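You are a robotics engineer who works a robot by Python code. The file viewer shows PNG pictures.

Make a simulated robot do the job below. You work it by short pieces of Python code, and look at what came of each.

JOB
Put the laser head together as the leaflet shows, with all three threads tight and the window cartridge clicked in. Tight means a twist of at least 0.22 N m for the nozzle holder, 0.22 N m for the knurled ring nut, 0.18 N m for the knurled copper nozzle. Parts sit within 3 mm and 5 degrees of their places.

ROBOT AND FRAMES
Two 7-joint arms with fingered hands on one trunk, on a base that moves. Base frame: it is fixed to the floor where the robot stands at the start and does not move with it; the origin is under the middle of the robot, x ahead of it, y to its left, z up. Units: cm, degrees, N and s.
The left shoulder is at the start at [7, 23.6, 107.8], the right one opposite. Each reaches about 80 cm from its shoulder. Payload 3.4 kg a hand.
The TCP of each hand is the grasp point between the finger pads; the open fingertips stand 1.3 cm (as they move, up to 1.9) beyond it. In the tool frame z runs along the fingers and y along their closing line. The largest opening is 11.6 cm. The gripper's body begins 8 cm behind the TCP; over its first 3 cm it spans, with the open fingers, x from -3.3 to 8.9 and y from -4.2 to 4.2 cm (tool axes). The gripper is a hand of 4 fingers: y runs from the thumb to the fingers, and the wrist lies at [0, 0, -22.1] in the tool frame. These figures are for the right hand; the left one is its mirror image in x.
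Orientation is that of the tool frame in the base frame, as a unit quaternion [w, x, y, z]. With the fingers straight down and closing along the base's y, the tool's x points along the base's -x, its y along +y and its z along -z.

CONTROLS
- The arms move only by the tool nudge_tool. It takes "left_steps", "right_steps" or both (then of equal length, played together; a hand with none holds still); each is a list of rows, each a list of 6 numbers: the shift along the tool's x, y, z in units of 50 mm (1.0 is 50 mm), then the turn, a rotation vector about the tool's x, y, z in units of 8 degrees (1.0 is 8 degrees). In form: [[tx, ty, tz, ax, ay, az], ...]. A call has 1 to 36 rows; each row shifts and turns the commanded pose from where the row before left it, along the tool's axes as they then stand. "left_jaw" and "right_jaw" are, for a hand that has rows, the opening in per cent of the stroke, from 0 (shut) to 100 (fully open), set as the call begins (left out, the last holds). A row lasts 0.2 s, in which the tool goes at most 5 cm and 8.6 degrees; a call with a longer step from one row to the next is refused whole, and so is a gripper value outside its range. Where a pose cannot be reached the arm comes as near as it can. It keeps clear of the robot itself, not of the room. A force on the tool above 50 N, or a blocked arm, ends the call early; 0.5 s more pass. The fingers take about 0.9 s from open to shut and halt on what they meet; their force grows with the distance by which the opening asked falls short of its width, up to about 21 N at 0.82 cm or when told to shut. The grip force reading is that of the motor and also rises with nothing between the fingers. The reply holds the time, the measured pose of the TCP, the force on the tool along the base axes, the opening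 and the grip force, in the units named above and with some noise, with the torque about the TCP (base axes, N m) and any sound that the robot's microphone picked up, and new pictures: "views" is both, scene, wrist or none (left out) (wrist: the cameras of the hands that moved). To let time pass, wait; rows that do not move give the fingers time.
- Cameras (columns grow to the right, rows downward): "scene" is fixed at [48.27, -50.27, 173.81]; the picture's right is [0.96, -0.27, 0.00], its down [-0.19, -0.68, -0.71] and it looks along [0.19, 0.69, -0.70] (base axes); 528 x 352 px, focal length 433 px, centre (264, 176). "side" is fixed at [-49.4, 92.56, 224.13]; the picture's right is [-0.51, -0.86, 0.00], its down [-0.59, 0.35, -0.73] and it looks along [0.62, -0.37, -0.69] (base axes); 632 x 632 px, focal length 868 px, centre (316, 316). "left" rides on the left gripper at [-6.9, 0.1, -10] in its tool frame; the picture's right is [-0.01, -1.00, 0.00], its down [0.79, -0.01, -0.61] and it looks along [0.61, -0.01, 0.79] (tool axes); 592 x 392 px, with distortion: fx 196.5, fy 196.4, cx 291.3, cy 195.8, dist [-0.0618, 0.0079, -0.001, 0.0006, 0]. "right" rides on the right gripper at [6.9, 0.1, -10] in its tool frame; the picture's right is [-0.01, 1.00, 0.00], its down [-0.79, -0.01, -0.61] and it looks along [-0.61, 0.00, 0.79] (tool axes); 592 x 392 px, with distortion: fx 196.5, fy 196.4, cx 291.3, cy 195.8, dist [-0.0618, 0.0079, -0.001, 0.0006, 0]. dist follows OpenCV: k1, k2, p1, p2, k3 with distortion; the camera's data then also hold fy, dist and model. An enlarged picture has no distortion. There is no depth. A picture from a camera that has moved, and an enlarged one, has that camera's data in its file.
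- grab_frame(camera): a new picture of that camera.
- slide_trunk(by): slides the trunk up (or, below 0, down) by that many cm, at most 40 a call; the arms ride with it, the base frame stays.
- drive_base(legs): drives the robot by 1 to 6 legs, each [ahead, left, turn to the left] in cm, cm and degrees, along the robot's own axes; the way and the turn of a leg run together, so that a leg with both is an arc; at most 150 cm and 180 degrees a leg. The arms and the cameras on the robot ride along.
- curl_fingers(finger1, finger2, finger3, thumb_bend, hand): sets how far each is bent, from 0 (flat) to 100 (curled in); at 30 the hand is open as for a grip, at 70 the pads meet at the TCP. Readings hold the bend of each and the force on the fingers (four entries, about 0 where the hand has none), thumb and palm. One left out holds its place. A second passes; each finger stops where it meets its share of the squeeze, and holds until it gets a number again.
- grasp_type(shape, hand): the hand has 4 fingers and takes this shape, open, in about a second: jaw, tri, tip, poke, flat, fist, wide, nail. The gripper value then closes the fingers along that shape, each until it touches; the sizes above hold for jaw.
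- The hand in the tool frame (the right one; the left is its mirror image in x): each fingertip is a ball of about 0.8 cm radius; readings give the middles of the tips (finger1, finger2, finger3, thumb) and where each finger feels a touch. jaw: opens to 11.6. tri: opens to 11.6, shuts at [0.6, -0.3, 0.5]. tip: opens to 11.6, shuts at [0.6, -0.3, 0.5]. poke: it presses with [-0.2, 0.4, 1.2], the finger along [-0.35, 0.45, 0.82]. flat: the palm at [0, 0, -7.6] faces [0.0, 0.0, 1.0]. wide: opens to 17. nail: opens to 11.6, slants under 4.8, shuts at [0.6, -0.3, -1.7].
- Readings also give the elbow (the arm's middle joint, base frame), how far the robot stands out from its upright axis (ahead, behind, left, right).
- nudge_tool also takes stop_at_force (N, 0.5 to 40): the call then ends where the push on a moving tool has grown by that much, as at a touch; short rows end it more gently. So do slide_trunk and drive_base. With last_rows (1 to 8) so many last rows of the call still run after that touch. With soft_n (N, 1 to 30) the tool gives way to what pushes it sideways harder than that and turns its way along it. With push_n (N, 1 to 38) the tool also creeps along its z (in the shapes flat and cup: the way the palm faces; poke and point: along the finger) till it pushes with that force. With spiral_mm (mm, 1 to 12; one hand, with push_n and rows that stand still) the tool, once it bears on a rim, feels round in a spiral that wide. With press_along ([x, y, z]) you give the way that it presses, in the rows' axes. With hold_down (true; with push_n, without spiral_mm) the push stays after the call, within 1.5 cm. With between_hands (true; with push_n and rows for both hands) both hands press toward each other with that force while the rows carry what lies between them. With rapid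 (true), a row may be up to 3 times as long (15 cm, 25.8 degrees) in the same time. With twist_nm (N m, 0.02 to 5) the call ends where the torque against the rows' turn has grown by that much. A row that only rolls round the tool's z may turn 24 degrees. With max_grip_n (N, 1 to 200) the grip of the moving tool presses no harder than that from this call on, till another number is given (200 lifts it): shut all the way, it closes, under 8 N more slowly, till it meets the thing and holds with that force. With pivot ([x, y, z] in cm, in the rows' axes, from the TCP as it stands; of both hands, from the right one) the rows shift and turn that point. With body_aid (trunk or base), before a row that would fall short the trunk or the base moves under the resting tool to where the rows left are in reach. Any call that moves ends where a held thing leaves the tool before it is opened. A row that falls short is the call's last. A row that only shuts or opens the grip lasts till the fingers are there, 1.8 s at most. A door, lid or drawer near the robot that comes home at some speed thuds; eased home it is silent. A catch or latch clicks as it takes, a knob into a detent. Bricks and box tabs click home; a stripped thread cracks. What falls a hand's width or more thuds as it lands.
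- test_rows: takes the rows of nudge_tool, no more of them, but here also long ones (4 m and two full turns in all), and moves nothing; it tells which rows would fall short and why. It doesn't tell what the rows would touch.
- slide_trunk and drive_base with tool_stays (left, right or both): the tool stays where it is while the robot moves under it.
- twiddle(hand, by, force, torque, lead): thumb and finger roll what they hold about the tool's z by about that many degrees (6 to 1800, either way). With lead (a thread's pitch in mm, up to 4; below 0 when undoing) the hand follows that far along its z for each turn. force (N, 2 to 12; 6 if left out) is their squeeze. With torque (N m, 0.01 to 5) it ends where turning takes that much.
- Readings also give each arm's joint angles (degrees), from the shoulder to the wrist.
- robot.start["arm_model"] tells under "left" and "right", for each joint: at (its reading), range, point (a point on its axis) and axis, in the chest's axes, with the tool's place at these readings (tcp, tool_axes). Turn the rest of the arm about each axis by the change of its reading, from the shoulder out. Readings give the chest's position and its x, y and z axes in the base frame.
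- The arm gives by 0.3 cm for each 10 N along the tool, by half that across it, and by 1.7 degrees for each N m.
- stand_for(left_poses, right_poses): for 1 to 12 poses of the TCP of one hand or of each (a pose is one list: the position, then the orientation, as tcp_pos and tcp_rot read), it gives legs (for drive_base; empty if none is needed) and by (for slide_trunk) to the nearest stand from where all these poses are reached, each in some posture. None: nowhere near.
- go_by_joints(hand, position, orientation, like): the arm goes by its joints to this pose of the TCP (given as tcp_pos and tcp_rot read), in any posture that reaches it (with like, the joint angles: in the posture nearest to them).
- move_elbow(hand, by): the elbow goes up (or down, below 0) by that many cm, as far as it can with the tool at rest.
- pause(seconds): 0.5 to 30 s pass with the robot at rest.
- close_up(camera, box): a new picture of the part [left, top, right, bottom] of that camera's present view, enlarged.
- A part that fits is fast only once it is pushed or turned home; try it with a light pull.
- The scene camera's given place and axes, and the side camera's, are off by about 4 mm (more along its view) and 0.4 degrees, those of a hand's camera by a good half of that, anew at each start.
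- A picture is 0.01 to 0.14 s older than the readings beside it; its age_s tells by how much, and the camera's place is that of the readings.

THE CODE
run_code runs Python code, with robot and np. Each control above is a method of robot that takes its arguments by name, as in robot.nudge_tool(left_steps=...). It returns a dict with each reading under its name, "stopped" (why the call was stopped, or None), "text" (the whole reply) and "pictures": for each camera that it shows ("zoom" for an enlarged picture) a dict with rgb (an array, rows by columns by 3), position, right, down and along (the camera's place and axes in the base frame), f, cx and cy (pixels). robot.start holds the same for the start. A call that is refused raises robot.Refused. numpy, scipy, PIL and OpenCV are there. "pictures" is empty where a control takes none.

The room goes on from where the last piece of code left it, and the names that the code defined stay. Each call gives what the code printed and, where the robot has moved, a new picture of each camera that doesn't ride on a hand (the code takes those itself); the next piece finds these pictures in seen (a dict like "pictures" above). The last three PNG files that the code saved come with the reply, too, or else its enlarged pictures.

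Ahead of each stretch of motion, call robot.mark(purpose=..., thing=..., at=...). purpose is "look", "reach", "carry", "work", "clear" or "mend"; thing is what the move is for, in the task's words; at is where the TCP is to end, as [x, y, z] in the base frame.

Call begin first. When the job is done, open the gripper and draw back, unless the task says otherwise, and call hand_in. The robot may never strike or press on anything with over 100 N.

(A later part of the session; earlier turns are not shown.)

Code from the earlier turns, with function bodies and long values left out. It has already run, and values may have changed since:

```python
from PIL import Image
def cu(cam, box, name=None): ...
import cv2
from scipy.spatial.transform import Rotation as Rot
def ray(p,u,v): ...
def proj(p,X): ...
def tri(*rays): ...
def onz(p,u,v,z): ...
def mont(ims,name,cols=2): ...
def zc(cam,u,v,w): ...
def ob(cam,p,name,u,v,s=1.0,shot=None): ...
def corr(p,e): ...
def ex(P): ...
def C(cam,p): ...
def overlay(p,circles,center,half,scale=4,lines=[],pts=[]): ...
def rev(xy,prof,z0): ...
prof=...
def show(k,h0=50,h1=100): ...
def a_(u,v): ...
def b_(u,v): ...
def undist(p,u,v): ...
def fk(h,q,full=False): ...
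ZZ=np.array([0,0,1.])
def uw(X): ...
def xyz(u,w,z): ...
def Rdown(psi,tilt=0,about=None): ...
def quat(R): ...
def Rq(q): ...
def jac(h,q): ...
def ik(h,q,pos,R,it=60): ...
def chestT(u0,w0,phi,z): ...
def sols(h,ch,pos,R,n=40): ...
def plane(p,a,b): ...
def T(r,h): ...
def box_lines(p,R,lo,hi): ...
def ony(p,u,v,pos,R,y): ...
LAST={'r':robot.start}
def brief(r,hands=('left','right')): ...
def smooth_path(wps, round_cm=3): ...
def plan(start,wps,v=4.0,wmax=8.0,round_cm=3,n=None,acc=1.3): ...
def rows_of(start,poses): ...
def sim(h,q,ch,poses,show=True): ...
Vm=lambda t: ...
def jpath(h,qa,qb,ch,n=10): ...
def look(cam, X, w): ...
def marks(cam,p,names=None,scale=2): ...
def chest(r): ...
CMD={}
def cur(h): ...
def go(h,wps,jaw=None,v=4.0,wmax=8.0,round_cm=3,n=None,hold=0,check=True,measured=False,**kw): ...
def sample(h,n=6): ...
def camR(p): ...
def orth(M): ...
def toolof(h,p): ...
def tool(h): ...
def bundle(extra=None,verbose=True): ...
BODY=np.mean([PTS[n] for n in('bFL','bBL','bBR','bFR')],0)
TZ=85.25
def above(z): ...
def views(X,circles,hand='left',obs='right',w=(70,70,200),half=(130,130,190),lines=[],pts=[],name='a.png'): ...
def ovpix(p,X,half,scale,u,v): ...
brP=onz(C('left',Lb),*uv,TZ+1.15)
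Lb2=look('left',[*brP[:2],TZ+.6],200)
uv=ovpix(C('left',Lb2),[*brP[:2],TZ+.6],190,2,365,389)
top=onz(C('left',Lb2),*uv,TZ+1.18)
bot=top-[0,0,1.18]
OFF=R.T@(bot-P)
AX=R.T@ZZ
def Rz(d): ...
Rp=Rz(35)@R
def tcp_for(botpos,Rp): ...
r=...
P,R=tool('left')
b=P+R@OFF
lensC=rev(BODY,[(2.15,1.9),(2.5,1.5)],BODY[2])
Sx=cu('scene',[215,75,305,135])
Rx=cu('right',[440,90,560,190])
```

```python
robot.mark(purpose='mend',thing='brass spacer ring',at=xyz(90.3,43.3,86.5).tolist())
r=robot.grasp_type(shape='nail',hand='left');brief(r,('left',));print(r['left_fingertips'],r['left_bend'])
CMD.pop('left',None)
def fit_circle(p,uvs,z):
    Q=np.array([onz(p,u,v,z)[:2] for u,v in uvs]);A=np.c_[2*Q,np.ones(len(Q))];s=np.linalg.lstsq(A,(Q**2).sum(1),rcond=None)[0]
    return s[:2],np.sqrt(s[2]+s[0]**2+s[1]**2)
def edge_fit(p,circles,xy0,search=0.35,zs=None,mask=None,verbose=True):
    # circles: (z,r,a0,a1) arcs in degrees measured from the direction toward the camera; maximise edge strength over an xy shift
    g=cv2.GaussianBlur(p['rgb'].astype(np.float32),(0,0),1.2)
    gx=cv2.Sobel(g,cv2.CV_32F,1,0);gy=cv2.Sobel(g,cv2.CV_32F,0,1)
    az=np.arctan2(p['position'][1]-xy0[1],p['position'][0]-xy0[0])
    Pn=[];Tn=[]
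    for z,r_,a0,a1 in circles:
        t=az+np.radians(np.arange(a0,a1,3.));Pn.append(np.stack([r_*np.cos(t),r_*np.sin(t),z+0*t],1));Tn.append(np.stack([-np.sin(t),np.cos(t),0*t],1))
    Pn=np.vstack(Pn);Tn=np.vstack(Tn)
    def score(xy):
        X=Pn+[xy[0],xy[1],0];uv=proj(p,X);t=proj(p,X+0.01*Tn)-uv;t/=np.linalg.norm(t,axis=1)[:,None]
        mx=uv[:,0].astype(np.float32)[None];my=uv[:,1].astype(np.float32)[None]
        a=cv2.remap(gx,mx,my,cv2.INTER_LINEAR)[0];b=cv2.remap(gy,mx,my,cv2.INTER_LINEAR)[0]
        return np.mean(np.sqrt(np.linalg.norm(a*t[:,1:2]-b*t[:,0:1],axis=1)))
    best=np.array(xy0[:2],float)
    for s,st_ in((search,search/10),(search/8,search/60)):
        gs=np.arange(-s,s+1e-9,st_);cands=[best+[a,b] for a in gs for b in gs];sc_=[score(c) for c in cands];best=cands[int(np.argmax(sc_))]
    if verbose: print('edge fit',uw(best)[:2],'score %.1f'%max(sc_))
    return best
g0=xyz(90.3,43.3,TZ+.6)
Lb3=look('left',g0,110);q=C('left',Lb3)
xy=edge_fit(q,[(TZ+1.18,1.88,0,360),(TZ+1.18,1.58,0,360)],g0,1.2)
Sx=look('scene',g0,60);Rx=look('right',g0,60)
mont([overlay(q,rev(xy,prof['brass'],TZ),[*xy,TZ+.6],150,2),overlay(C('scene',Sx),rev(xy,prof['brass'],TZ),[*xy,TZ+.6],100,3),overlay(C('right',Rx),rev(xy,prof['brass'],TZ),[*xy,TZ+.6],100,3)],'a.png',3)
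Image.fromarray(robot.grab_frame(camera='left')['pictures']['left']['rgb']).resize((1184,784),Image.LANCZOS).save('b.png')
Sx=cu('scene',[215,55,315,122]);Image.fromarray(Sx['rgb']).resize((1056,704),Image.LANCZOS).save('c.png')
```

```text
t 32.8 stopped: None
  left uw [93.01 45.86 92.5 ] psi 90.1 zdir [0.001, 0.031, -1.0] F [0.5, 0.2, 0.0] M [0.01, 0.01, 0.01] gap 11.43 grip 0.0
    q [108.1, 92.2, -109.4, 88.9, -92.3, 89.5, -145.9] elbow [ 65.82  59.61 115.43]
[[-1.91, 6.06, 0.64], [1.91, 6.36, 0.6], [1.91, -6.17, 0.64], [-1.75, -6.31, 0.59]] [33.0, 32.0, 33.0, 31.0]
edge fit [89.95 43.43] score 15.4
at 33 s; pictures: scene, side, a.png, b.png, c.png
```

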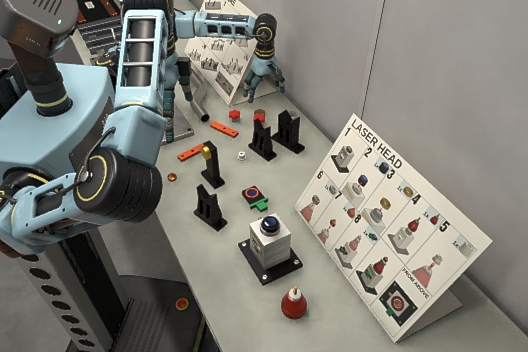

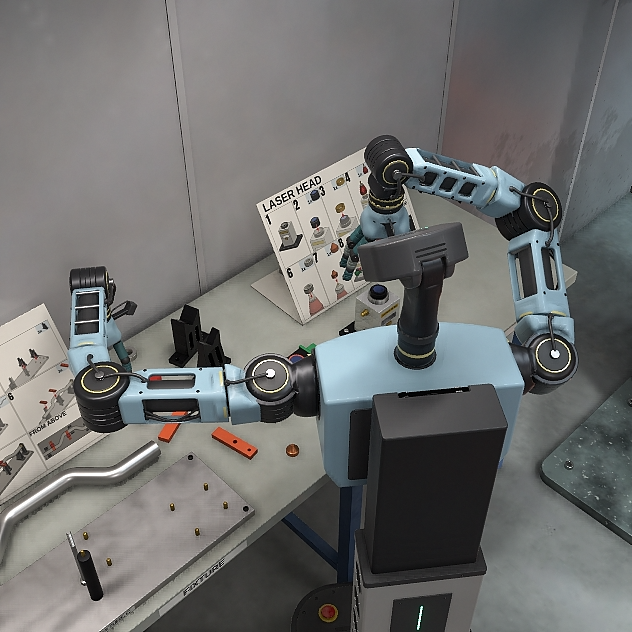

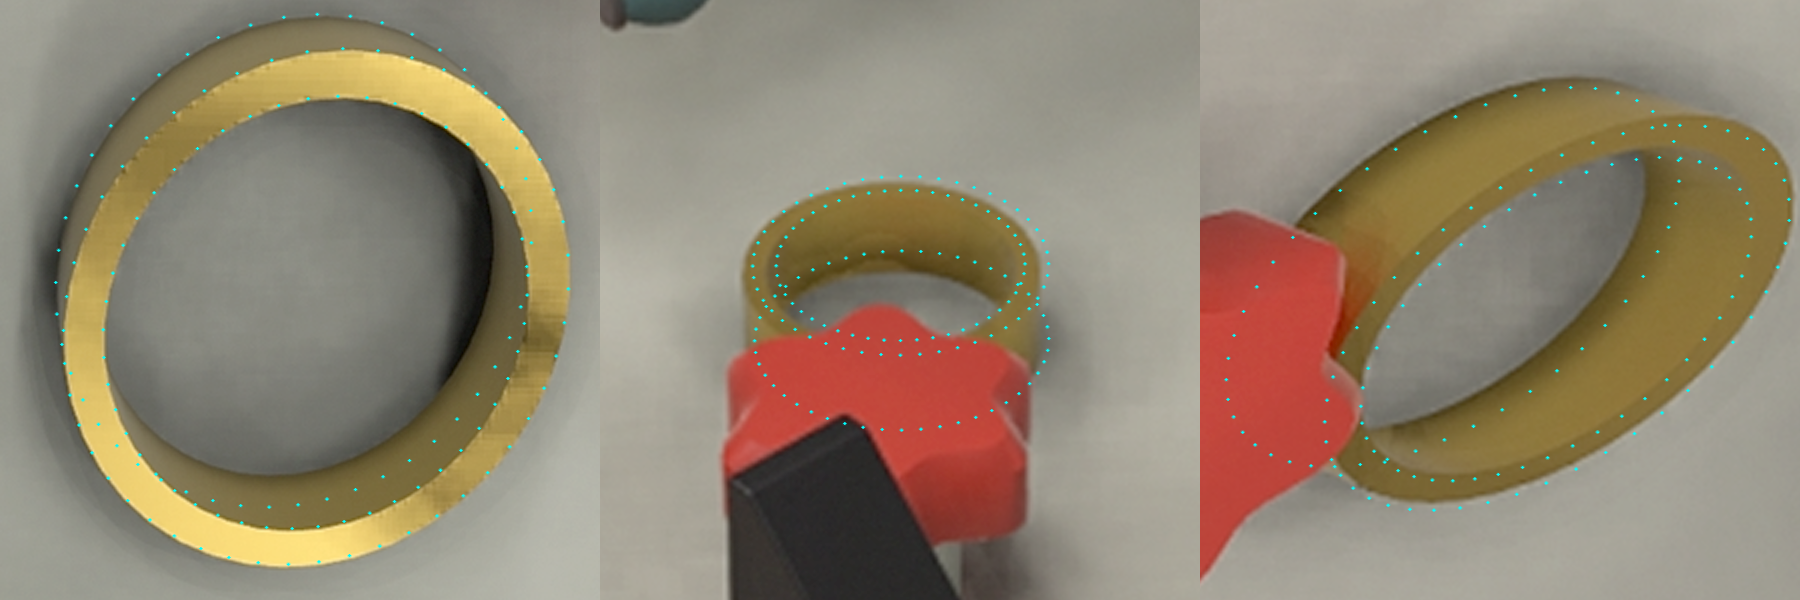

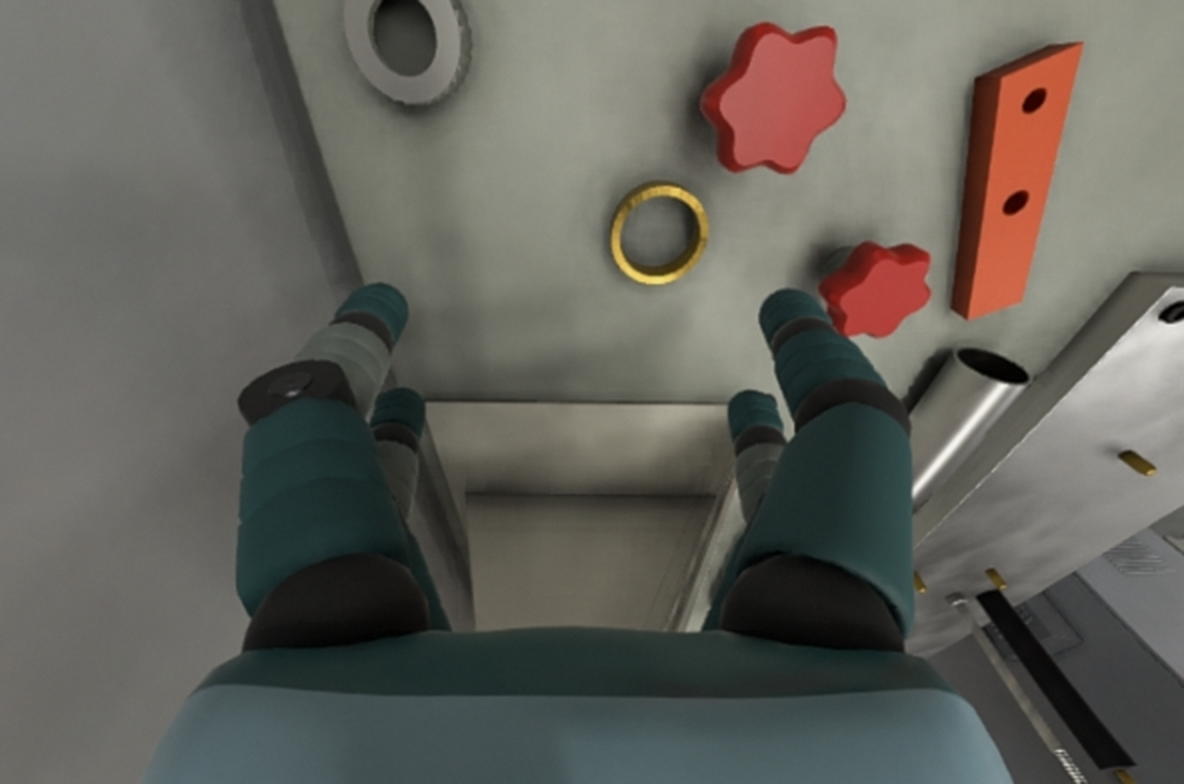

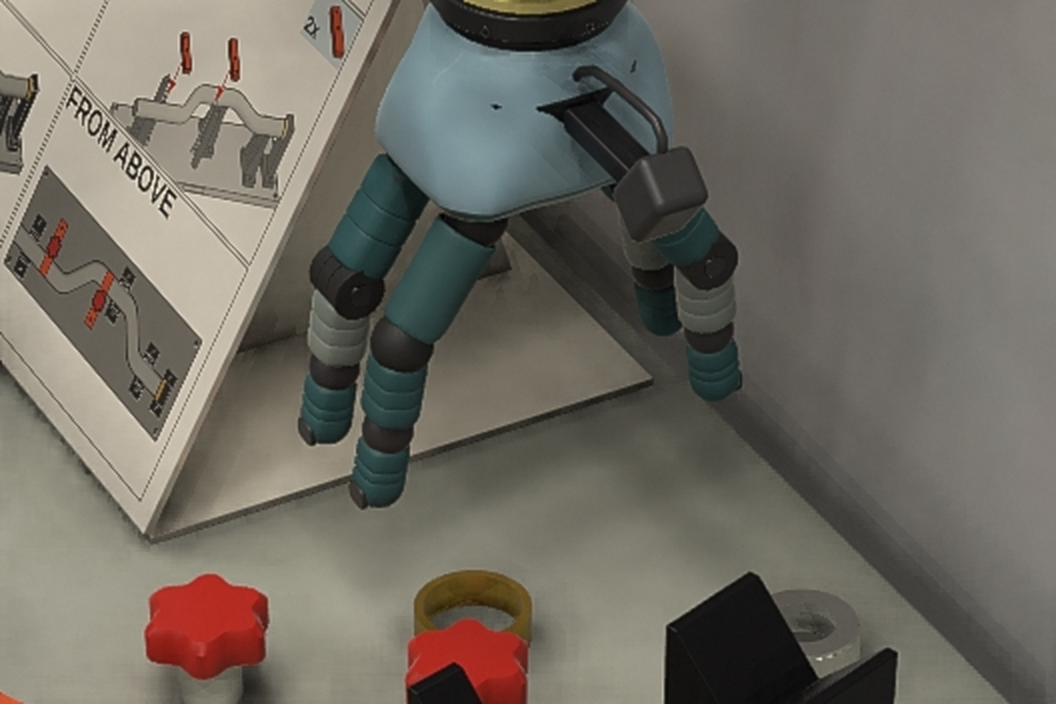

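```python
brP=xyz(89.92,43.43,0)
R78=Rdown(78)
CMD['left']=tool('left')
r=go('left',[(brP+[0,0,90.6]+R78@[0.8,0.2,0],R78)],jaw=42,n=4)
print(r['left_fingertips'],r['left_bend'])
Image.fromarray(robot.grab_frame(camera='left')['pictures']['left']['rgb']).resize((1184,784),Image.LANCZOS).save('b.png')
Sx=cu('scene',[205,65,305,132]);Image.fromarray(Sx['rgb']).resize((1056,704),Image.LANCZOS).save('c.png')
```

```text
t 34.2 stopped: None
  left uw [90.18 44.29 90.7 ] psi 77.9 zdir [-0.004, -0.0, -1.0] F [-0.7, 0.1, 0.5] M [-0.05, -0.01, 0.01] gap 5.11 grip 3.2
    q [106.1, 95.9, -109.7, 96.9, -92.2, 86.6, -153.5] elbow [ 64.76  60.65 114.99]
  text: left joints allow a turn about the tool's z of: [10.0, -320.0]
  rows 4 err [-0.1   0.12  0.1 ] [-0.08  0.24 -0.05]
[[-1.89, 3.02, -1.18], [1.87, 3.05, -1.13], [1.91, -3.15, -1.0], [-1.8, -2.95, -1.25]] [56.0, 57.0, 55.0, 48.0]
at 34 s; pictures: scene, side, b.png, c.png
```

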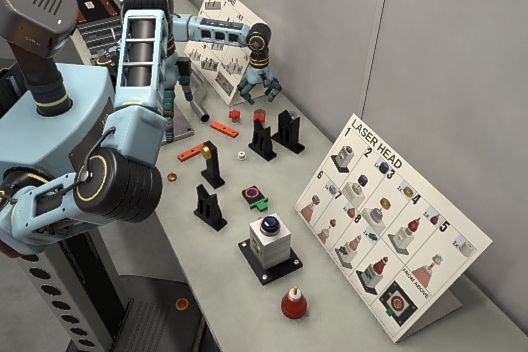

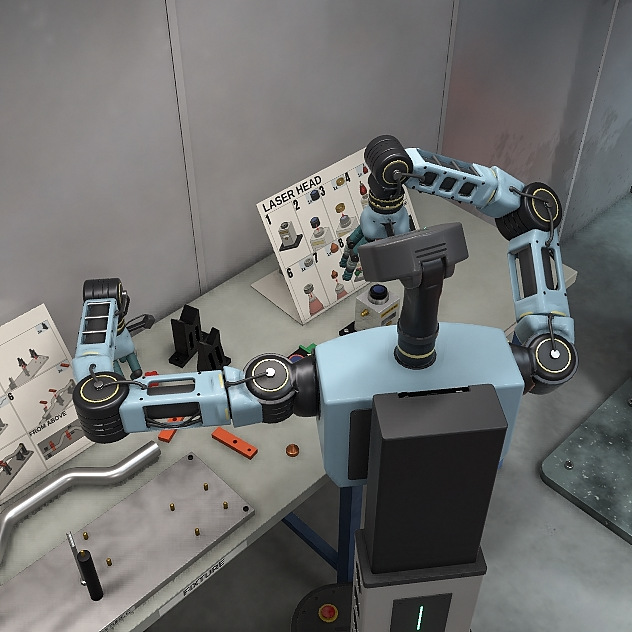

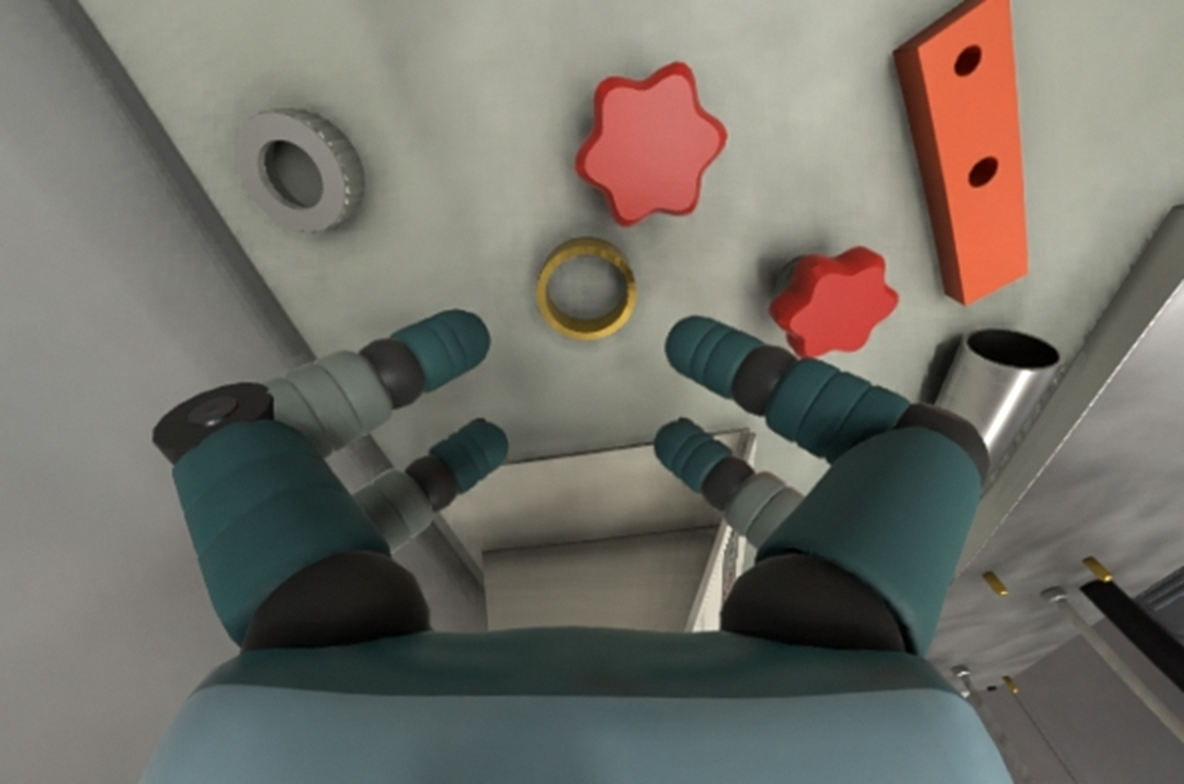

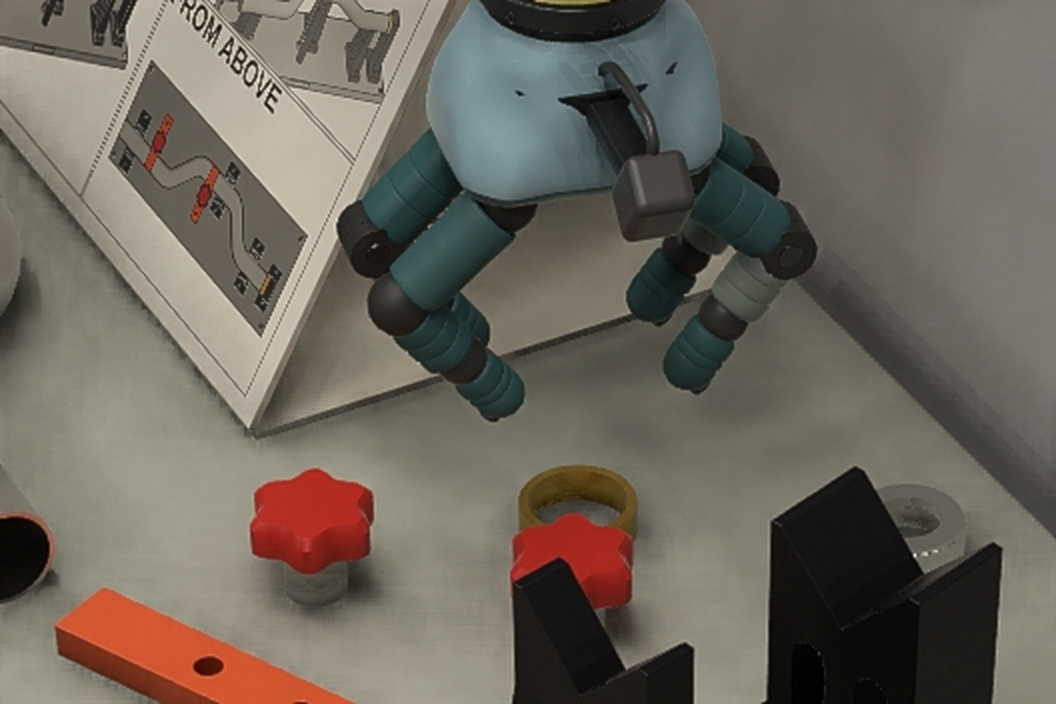

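```python
P,R=tool('left');r=LAST['r']
tipsW=[P+R@np.array(t) for t in r['left_fingertips']]
Sx=look('scene',P,60);Rx=look('right',P,70);Lx=look('left',P-R@[0,0,1.2],220)
mont([overlay(C('scene',Sx),[],P+[0,0,1],170,2.5,pts=tipsW),overlay(C('right',Rx),[],P+[0,0,1],190,2.2,pts=tipsW)],'a.png',2)
Image.fromarray(overlay(C('left',Lx),rev(brP,prof['brass'],TZ),P+[0,0,1],280,2,pts=tipsW)).save('b.png')
xy=edge_fit(C('left',Lx),[(TZ+1.18,1.88,0,360),(TZ+1.18,1.58,0,360)],brP,.5)
```

```text
edge fit [89.79 43.59] score 11.0
at 34 s; pictures: a.png, b.png
```

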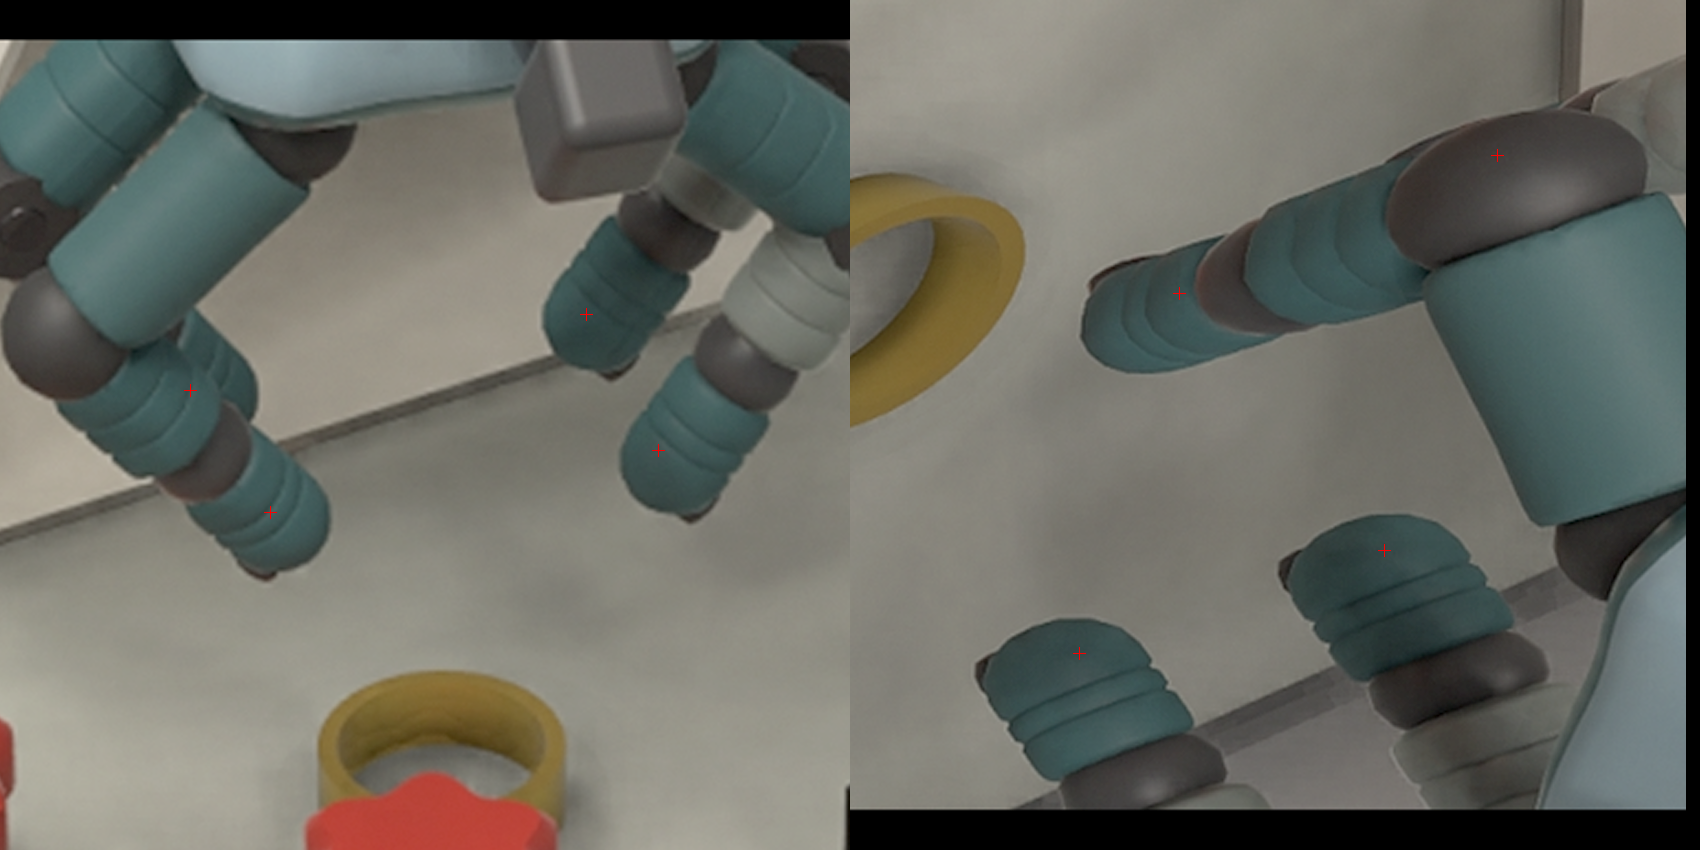

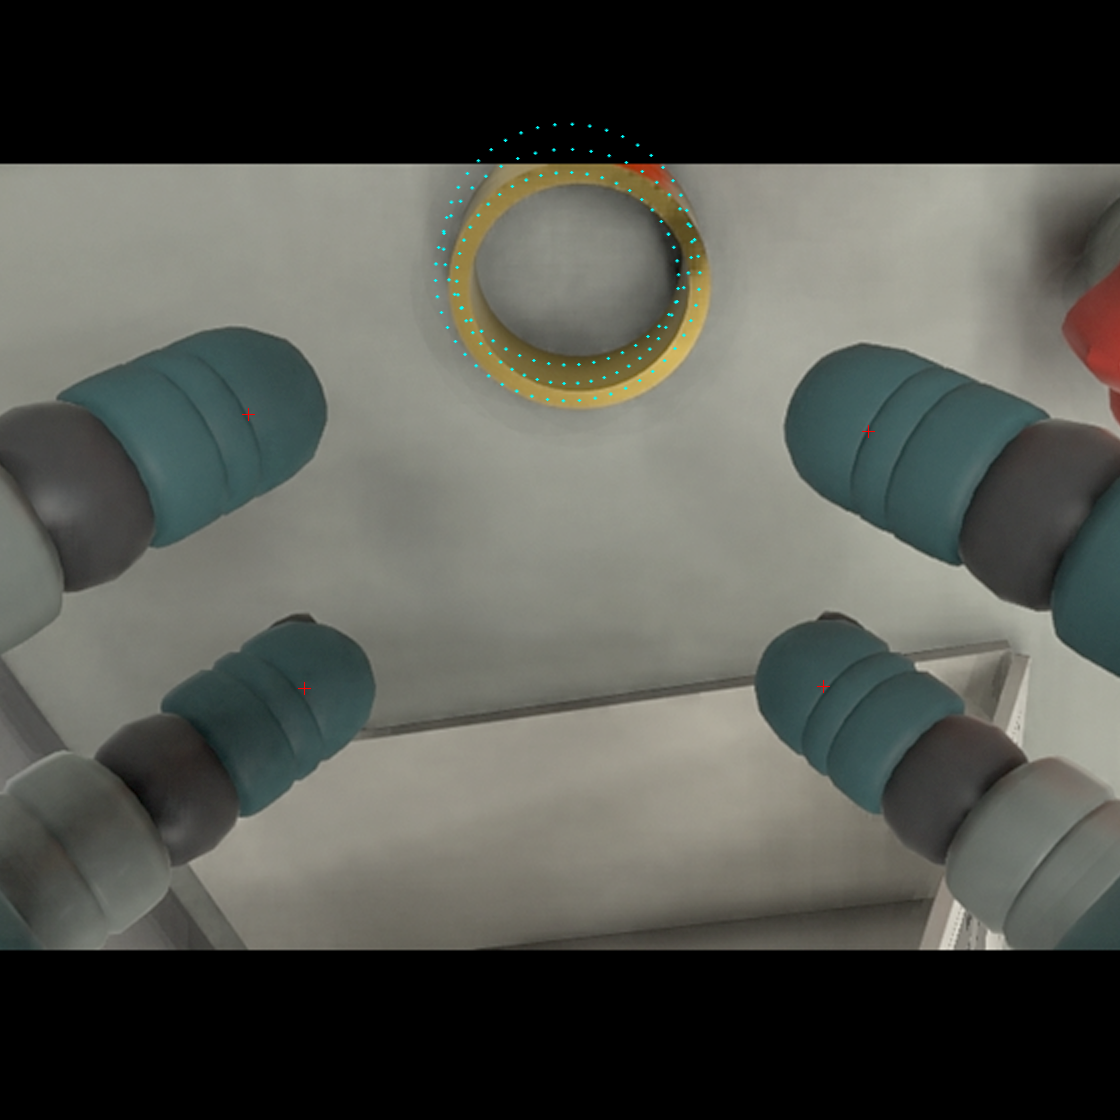

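```python
r=robot.grasp_type(shape='tip',hand='left');brief(r,('left',));print(r['left_fingertips'],r['left_bend'])
# ring in the tool frame, from the hand camera alone
def in_tool(h,p,X):
    P,R=toolof(h,p);return R.T@(np.array(X)-P)
ringT=in_tool('left',Lx,[*xy,TZ]);print('ring in tool',ringT)
Pc,Rc_=CMD['left']
tgt=Pc+Rc_@[ringT[0]+1.9,ringT[1],0];tgt[2]=89.9
r=go('left',[(tgt,Rc_)],jaw=42,n=3,hold=1)
print(r['left_fingertips'],r['left_bend'])
Image.fromarray(robot.grab_frame(camera='left')['pictures']['left']['rgb']).resize((1184,784),Image.LANCZOS).save('b.png')
Lx=look('left',[*xy,TZ+.6],150)
xy=edge_fit(C('left',Lx),[(TZ+1.18,1.88,0,360),(TZ+1.18,1.58,0,360)],xy,.5);ringT=in_tool('left',Lx,[*xy,TZ]);print('ring in tool',ringT)
Image.fromarray(overlay(C('left',Lx),rev(xy,prof['brass'],TZ),[*xy,TZ+.6],190,2)).save('a.png')
```

```text
t 35.1 stopped: None
  left uw [90.19 44.29 90.71] psi 78.1 zdir [-0.004, -0.0, -1.0] F [-0.5, -0.5, -0.2] M [-0.01, 0.0, 0.02] gap 11.53 grip 0.0
    q [106.1, 95.9, -109.7, 96.8, -92.2, 86.6, -153.5] elbow [ 64.76  60.65 114.99]
[[-1.92, 6.52, 0.43], [1.97, 6.52, 0.38], [1.86, -6.52, 0.47], [-1.73, -6.49, 0.44]] [31.0, 31.0, 31.0, 30.0]
ring in tool [-0.84 -0.19  5.28]
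t 36.6 stopped: None
  left uw [90.22 45.24 89.93] psi 78.1 zdir [-0.004, -0.0, -1.0] F [0.4, -0.1, -0.7] M [-0.04, 0.02, -0.02] gap 4.72 grip 0.1
    q [105.4, 96.9, -110.0, 96.2, -92.5, 85.7, -155.1] elbow [ 64.04  61.41 114.83]
  text: left joints allow a turn about the tool's z of: [10.0, -320.0]
  rows 4 err [-0.09 -0.01  0.03] [-0.08  0.24  0.11]
[[-2.0, 3.24, 0.49], [1.91, 3.09, 0.54], [1.9, -3.14, 0.45], [-1.87, -3.22, 0.51]] [54.0, 54.0, 54.0, 54.0]
edge fit [89.83 43.56] score 10.4
ring in tool [-1.79 -0.02  4.8 ]
at 37 s; pictures: scene, side, b.png, a.png
```

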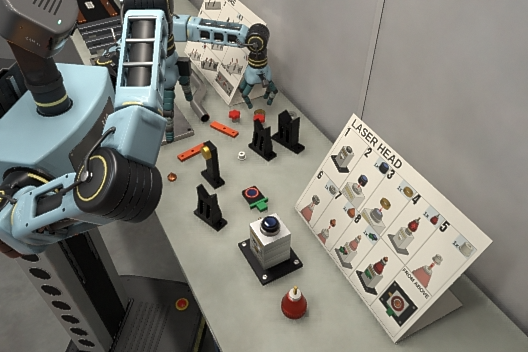

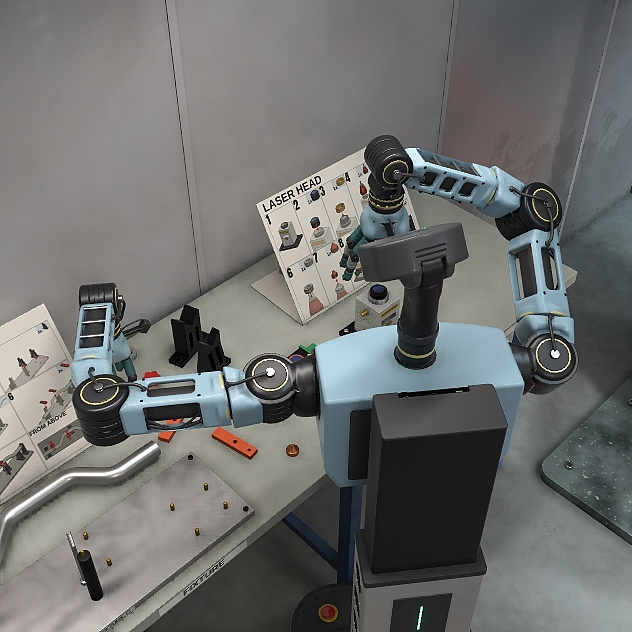

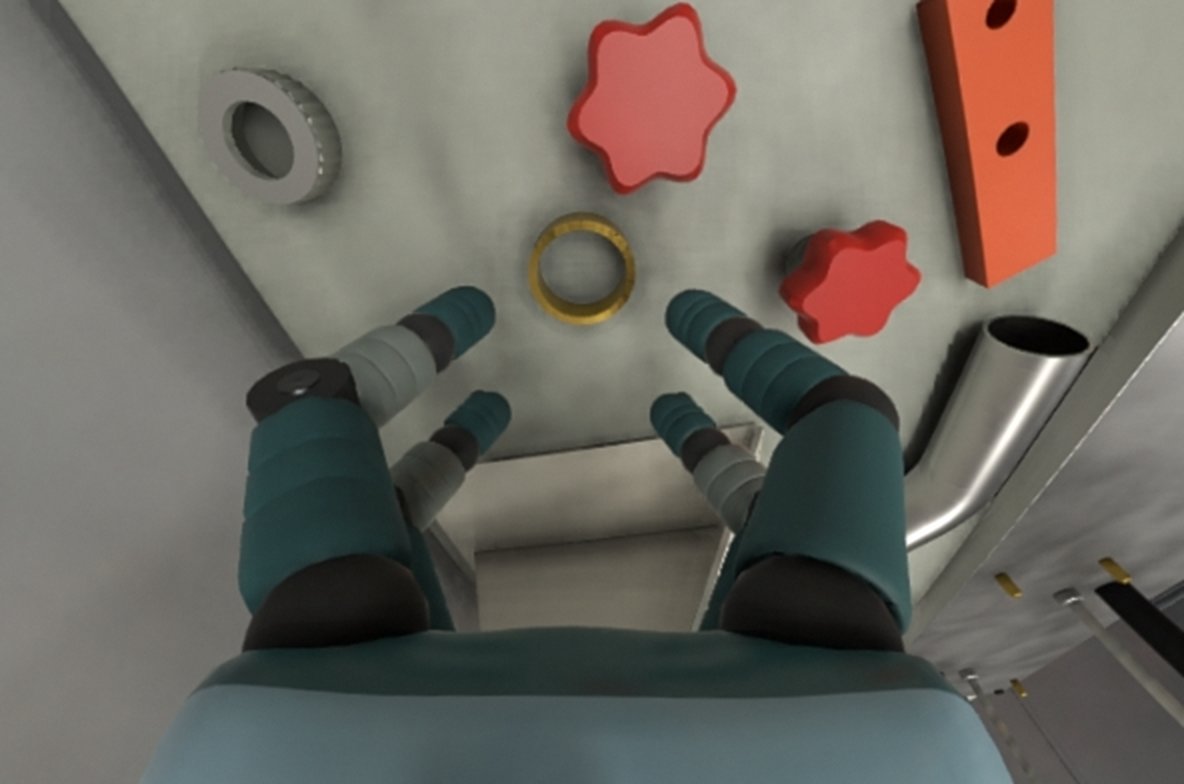

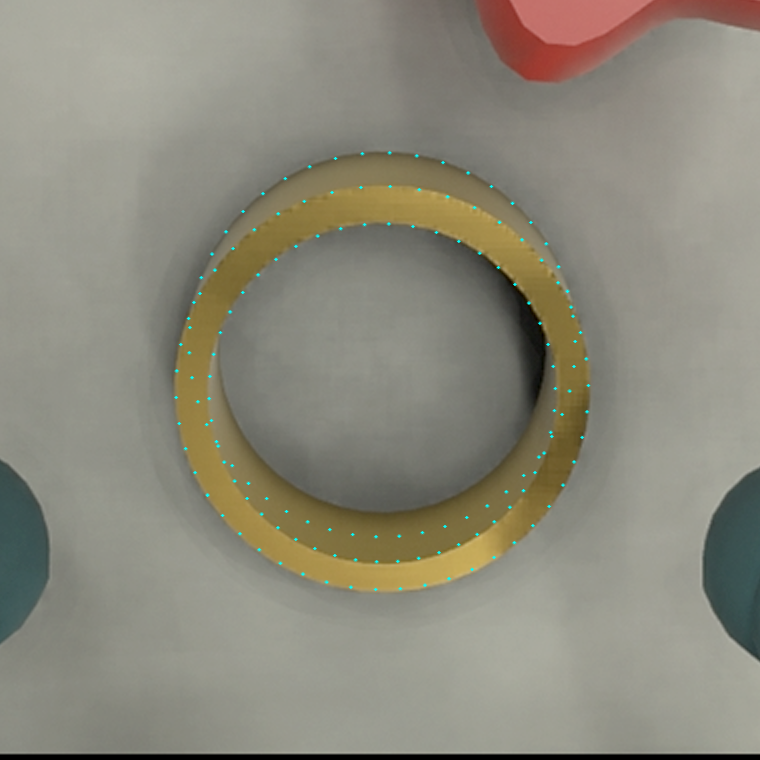

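```python
Pc,Rc_=CMD['left']
r=go('left',[(Pc+Rc_@[0.1,0,1.5],Rc_),(Pc+Rc_@[0.1,0,3.9],Rc_)],v=0.6,round_cm=0.5,stop_at_force=3)
print(r['left_fingertips'],r['left_finger forces'])
P,R=tool('left');print(uw(P))
Lx=look('left',[*xy,TZ+.6],180)
def fit_z(p,circ,xy0,zs):
    out=[]
    for dz in zs:
        import io,contextlib
        f=io.StringIO()
        with contextlib.redirect_stdout(f): xy_=edge_fit(p,[(z+dz,r_,a,b) for z,r_,a,b in circ],xy0,.5)
        out.append((float(f.getvalue().split()[-1]),dz,xy_))
    return max(out,key=lambda x:x[0])
s,dz,xy=fit_z(C('left',Lx),[(TZ+1.18,1.88,0,360),(TZ+1.18,1.58,0,360)],xy,np.arange(-.3,.31,.1));print(s,dz,'ring in tool',in_tool('left',Lx,[*xy,TZ+dz]))
Image.fromarray(overlay(C('left',Lx),rev(xy,prof['brass'],TZ+dz),[*xy,TZ+.6],250,2,pts=[P+R@np.array(t) for t in r['left_fingertips']])).save('a.png')
```

```text
t 39.2 stopped: stopped in row 9 (left hand): the force on the tool changed by as much as was asked; the commanded pose now lies on the row's line, as far along as the tool got
  left uw [90.4  45.37 86.42] psi 78.1 zdir [-0.003, 0.001, -1.0] F [0.6, -0.6, 0.3] M [-0.02, -0.02, 0.0] gap 4.87 grip 0.0
    q [101.4, 95.8, -112.8, 94.7, -92.2, 78.7, -155.3] elbow [ 64.53  60.96 114.69]
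  text: left joints allow a turn about the tool's z of: [10.0, -320.0] | stopped in row 9 (left hand): the force on the tool changed by as much as was asked; the commanded pose now lies on the row's line, as far along as the tool got
[[-1.9, 3.2, 0.37], [1.87, 3.22, 0.39], [1.95, -3.15, 0.46], [-1.83, -3.3, 0.47]] [0.4, 0.1, 0.0, 0.1, 0.1, 0.0]
[90.3  45.45 86.36]
10.4 5.551115123125783e-17 ring in tool [-2.   -0.03  1.12]
at 39 s; pictures: scene, side, a.png
```

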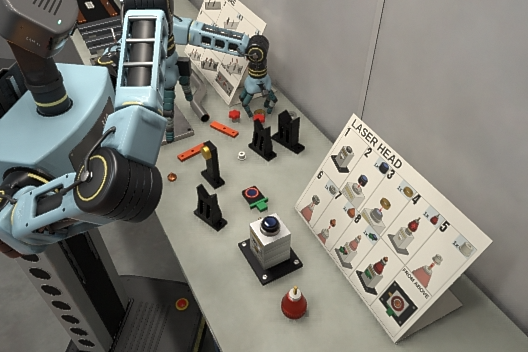

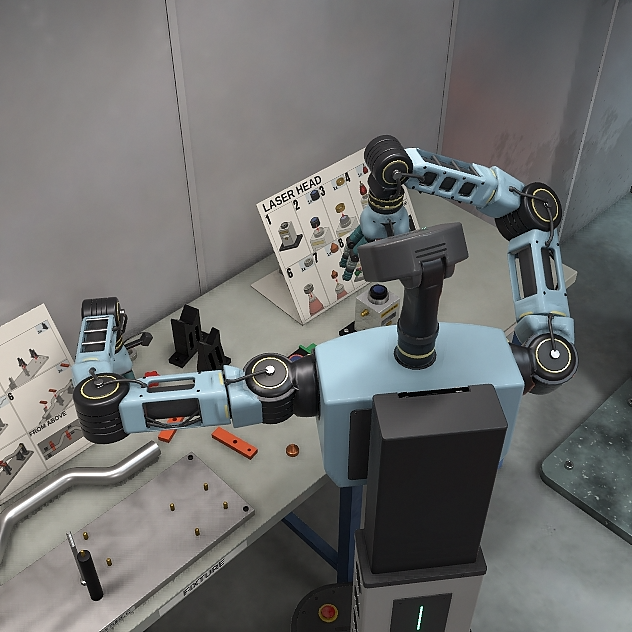

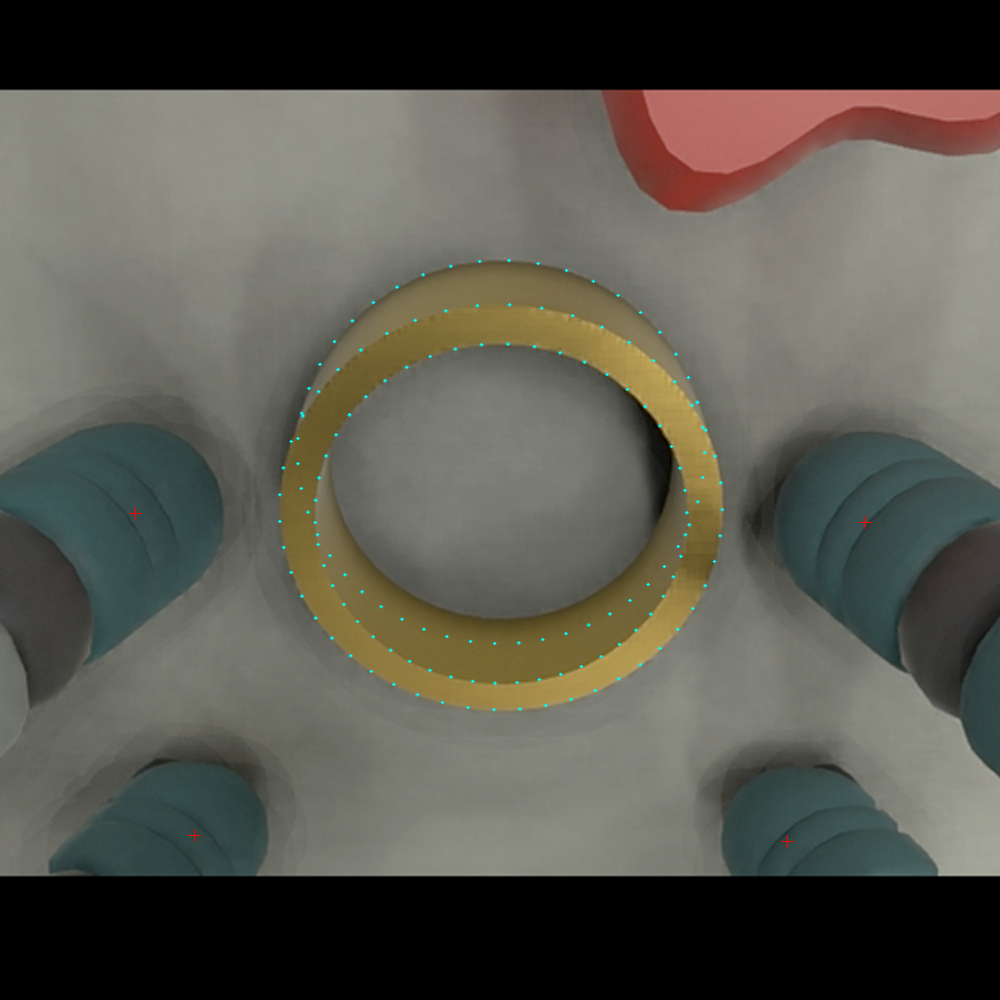

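```python
r=robot.nudge_tool(left_steps=[[-0.02,0,0,0,0,0]]+[[0]*6]*5,left_jaw=0,max_grip_n=6);brief(r,('left',));print(r['left_fingertips'],r['left_finger forces'])
if r['left_grip_force']<4:
    r=robot.pause(seconds=0.5);brief(r,('left',));print(r['left_fingertips'],r['left_finger forces'])
def held(h,circ,guess,prof_,name='a.png',w=180,half=250,dzs=np.arange(-.3,.31,.1)):
    # fit a held, upright part whose bottom centre is near 'guess' (tool frame)
    P,R=tool(h);b=P+R@np.array(guess);p=look(h,b+[0,0,.6],w);q=C(h,p)
    s,dz,xy=fit_z(q,[(b[2]+z,r_,a0,a1) for z,r_,a0,a1 in circ],b,dzs);b=np.array([*xy,b[2]+dz]);off=in_tool(h,p,b)
    print('score',s,'bottom in tool',off,'world',uw(b))
    im=overlay(q,rev(b,prof_,b[2]),b+[0,0,.6],half,2,pts=[P+R@np.array(t) for t in LAST['r'][h+'_fingertips']])
    if name: Image.fromarray(im).save(name)
    return off
BRC=[(1.18,1.88,0,360),(1.18,1.58,0,360)]
OFF=held('left',BRC,[-1.9,0,1.12],prof['brass'])
if r['left_grip_force']>4:
    r=robot.nudge_tool(left_steps=[[0,0,-0.06,0,0,0],[0,0,-0.1,0,0,0],[0,0,-0.1,0,0,0]]);brief(r,('left',));print(r['left_fingertips'],r['left_finger forces'])
    OFF=held('left',BRC,[-1.9,0,1.12],prof['brass'],'b.png')
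```

```text
t 41.1 stopped: None
  left uw [90.3 45.3 86.3] psi 78.1 zdir [-0.004, -0.0, -1.0] F [0.3, 0.2, 0.2] M [0.02, 0.03, 0.02] gap 2.56 grip 0.2
    q [101.3, 95.7, -112.8, 94.8, -92.2, 78.8, -155.2] elbow [ 64.31  60.72 114.96]
  text: left joints allow a turn about the tool's z of: [10.0, -320.0]
[[-1.88, 2.55, 0.37], [1.96, 1.07, 0.36], [1.89, -0.92, 0.54], [-1.84, -2.6, 0.5]] [0.2, 0.0, 0.6, 0.0, 0.9, 0.1]
t 41.6 stopped: None
  left uw [90.3  45.3  86.32] psi 78.1 zdir [-0.004, 0.002, -1.0] F [-0.5, -1.0, 1.3] M [0.0, -0.01, -0.02] gap 2.22 grip 5.9
    q [101.4, 95.7, -112.7, 94.9, -92.3, 78.8, -155.1] elbow [ 64.31  60.72 114.96]
[[-1.88, 2.55, 0.37], [1.93, 0.81, 0.46], [1.95, -0.62, 0.48], [-1.83, -2.46, 0.53]] [0.7, 0.0, 0.1, 0.1, 0.9, 0.1]
score 10.2 bottom in tool [-1.87  0.04  1.22] world [89.92 43.38 85.25]
t 42.7 stopped: None
  left uw [90.43 45.33 87.7 ] psi 78.1 zdir [-0.004, -0.0, -1.0] F [0.4, -0.4, 0.3] M [0.04, 0.03, -0.01] gap 2.2 grip 6.0
    q [102.0, 96.2, -111.0, 95.4, -92.3, 81.1, -155.1] elbow [ 64.28  61.02 114.86]
  text: left joints allow a turn about the tool's z of: [10.0, -320.0]
[[-1.85, 2.42, 0.44], [1.88, 0.71, 0.42], [1.85, -0.47, 0.42], [-1.78, -2.35, 0.32]] [5.1, 0.0, 0.1, 0.0, 5.0, 0.0]
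score 9.4 bottom in tool [-1.9   0.06  1.12] world [89.92 43.36 86.49]
at 43 s; pictures: scene, side, a.png, b.png
```

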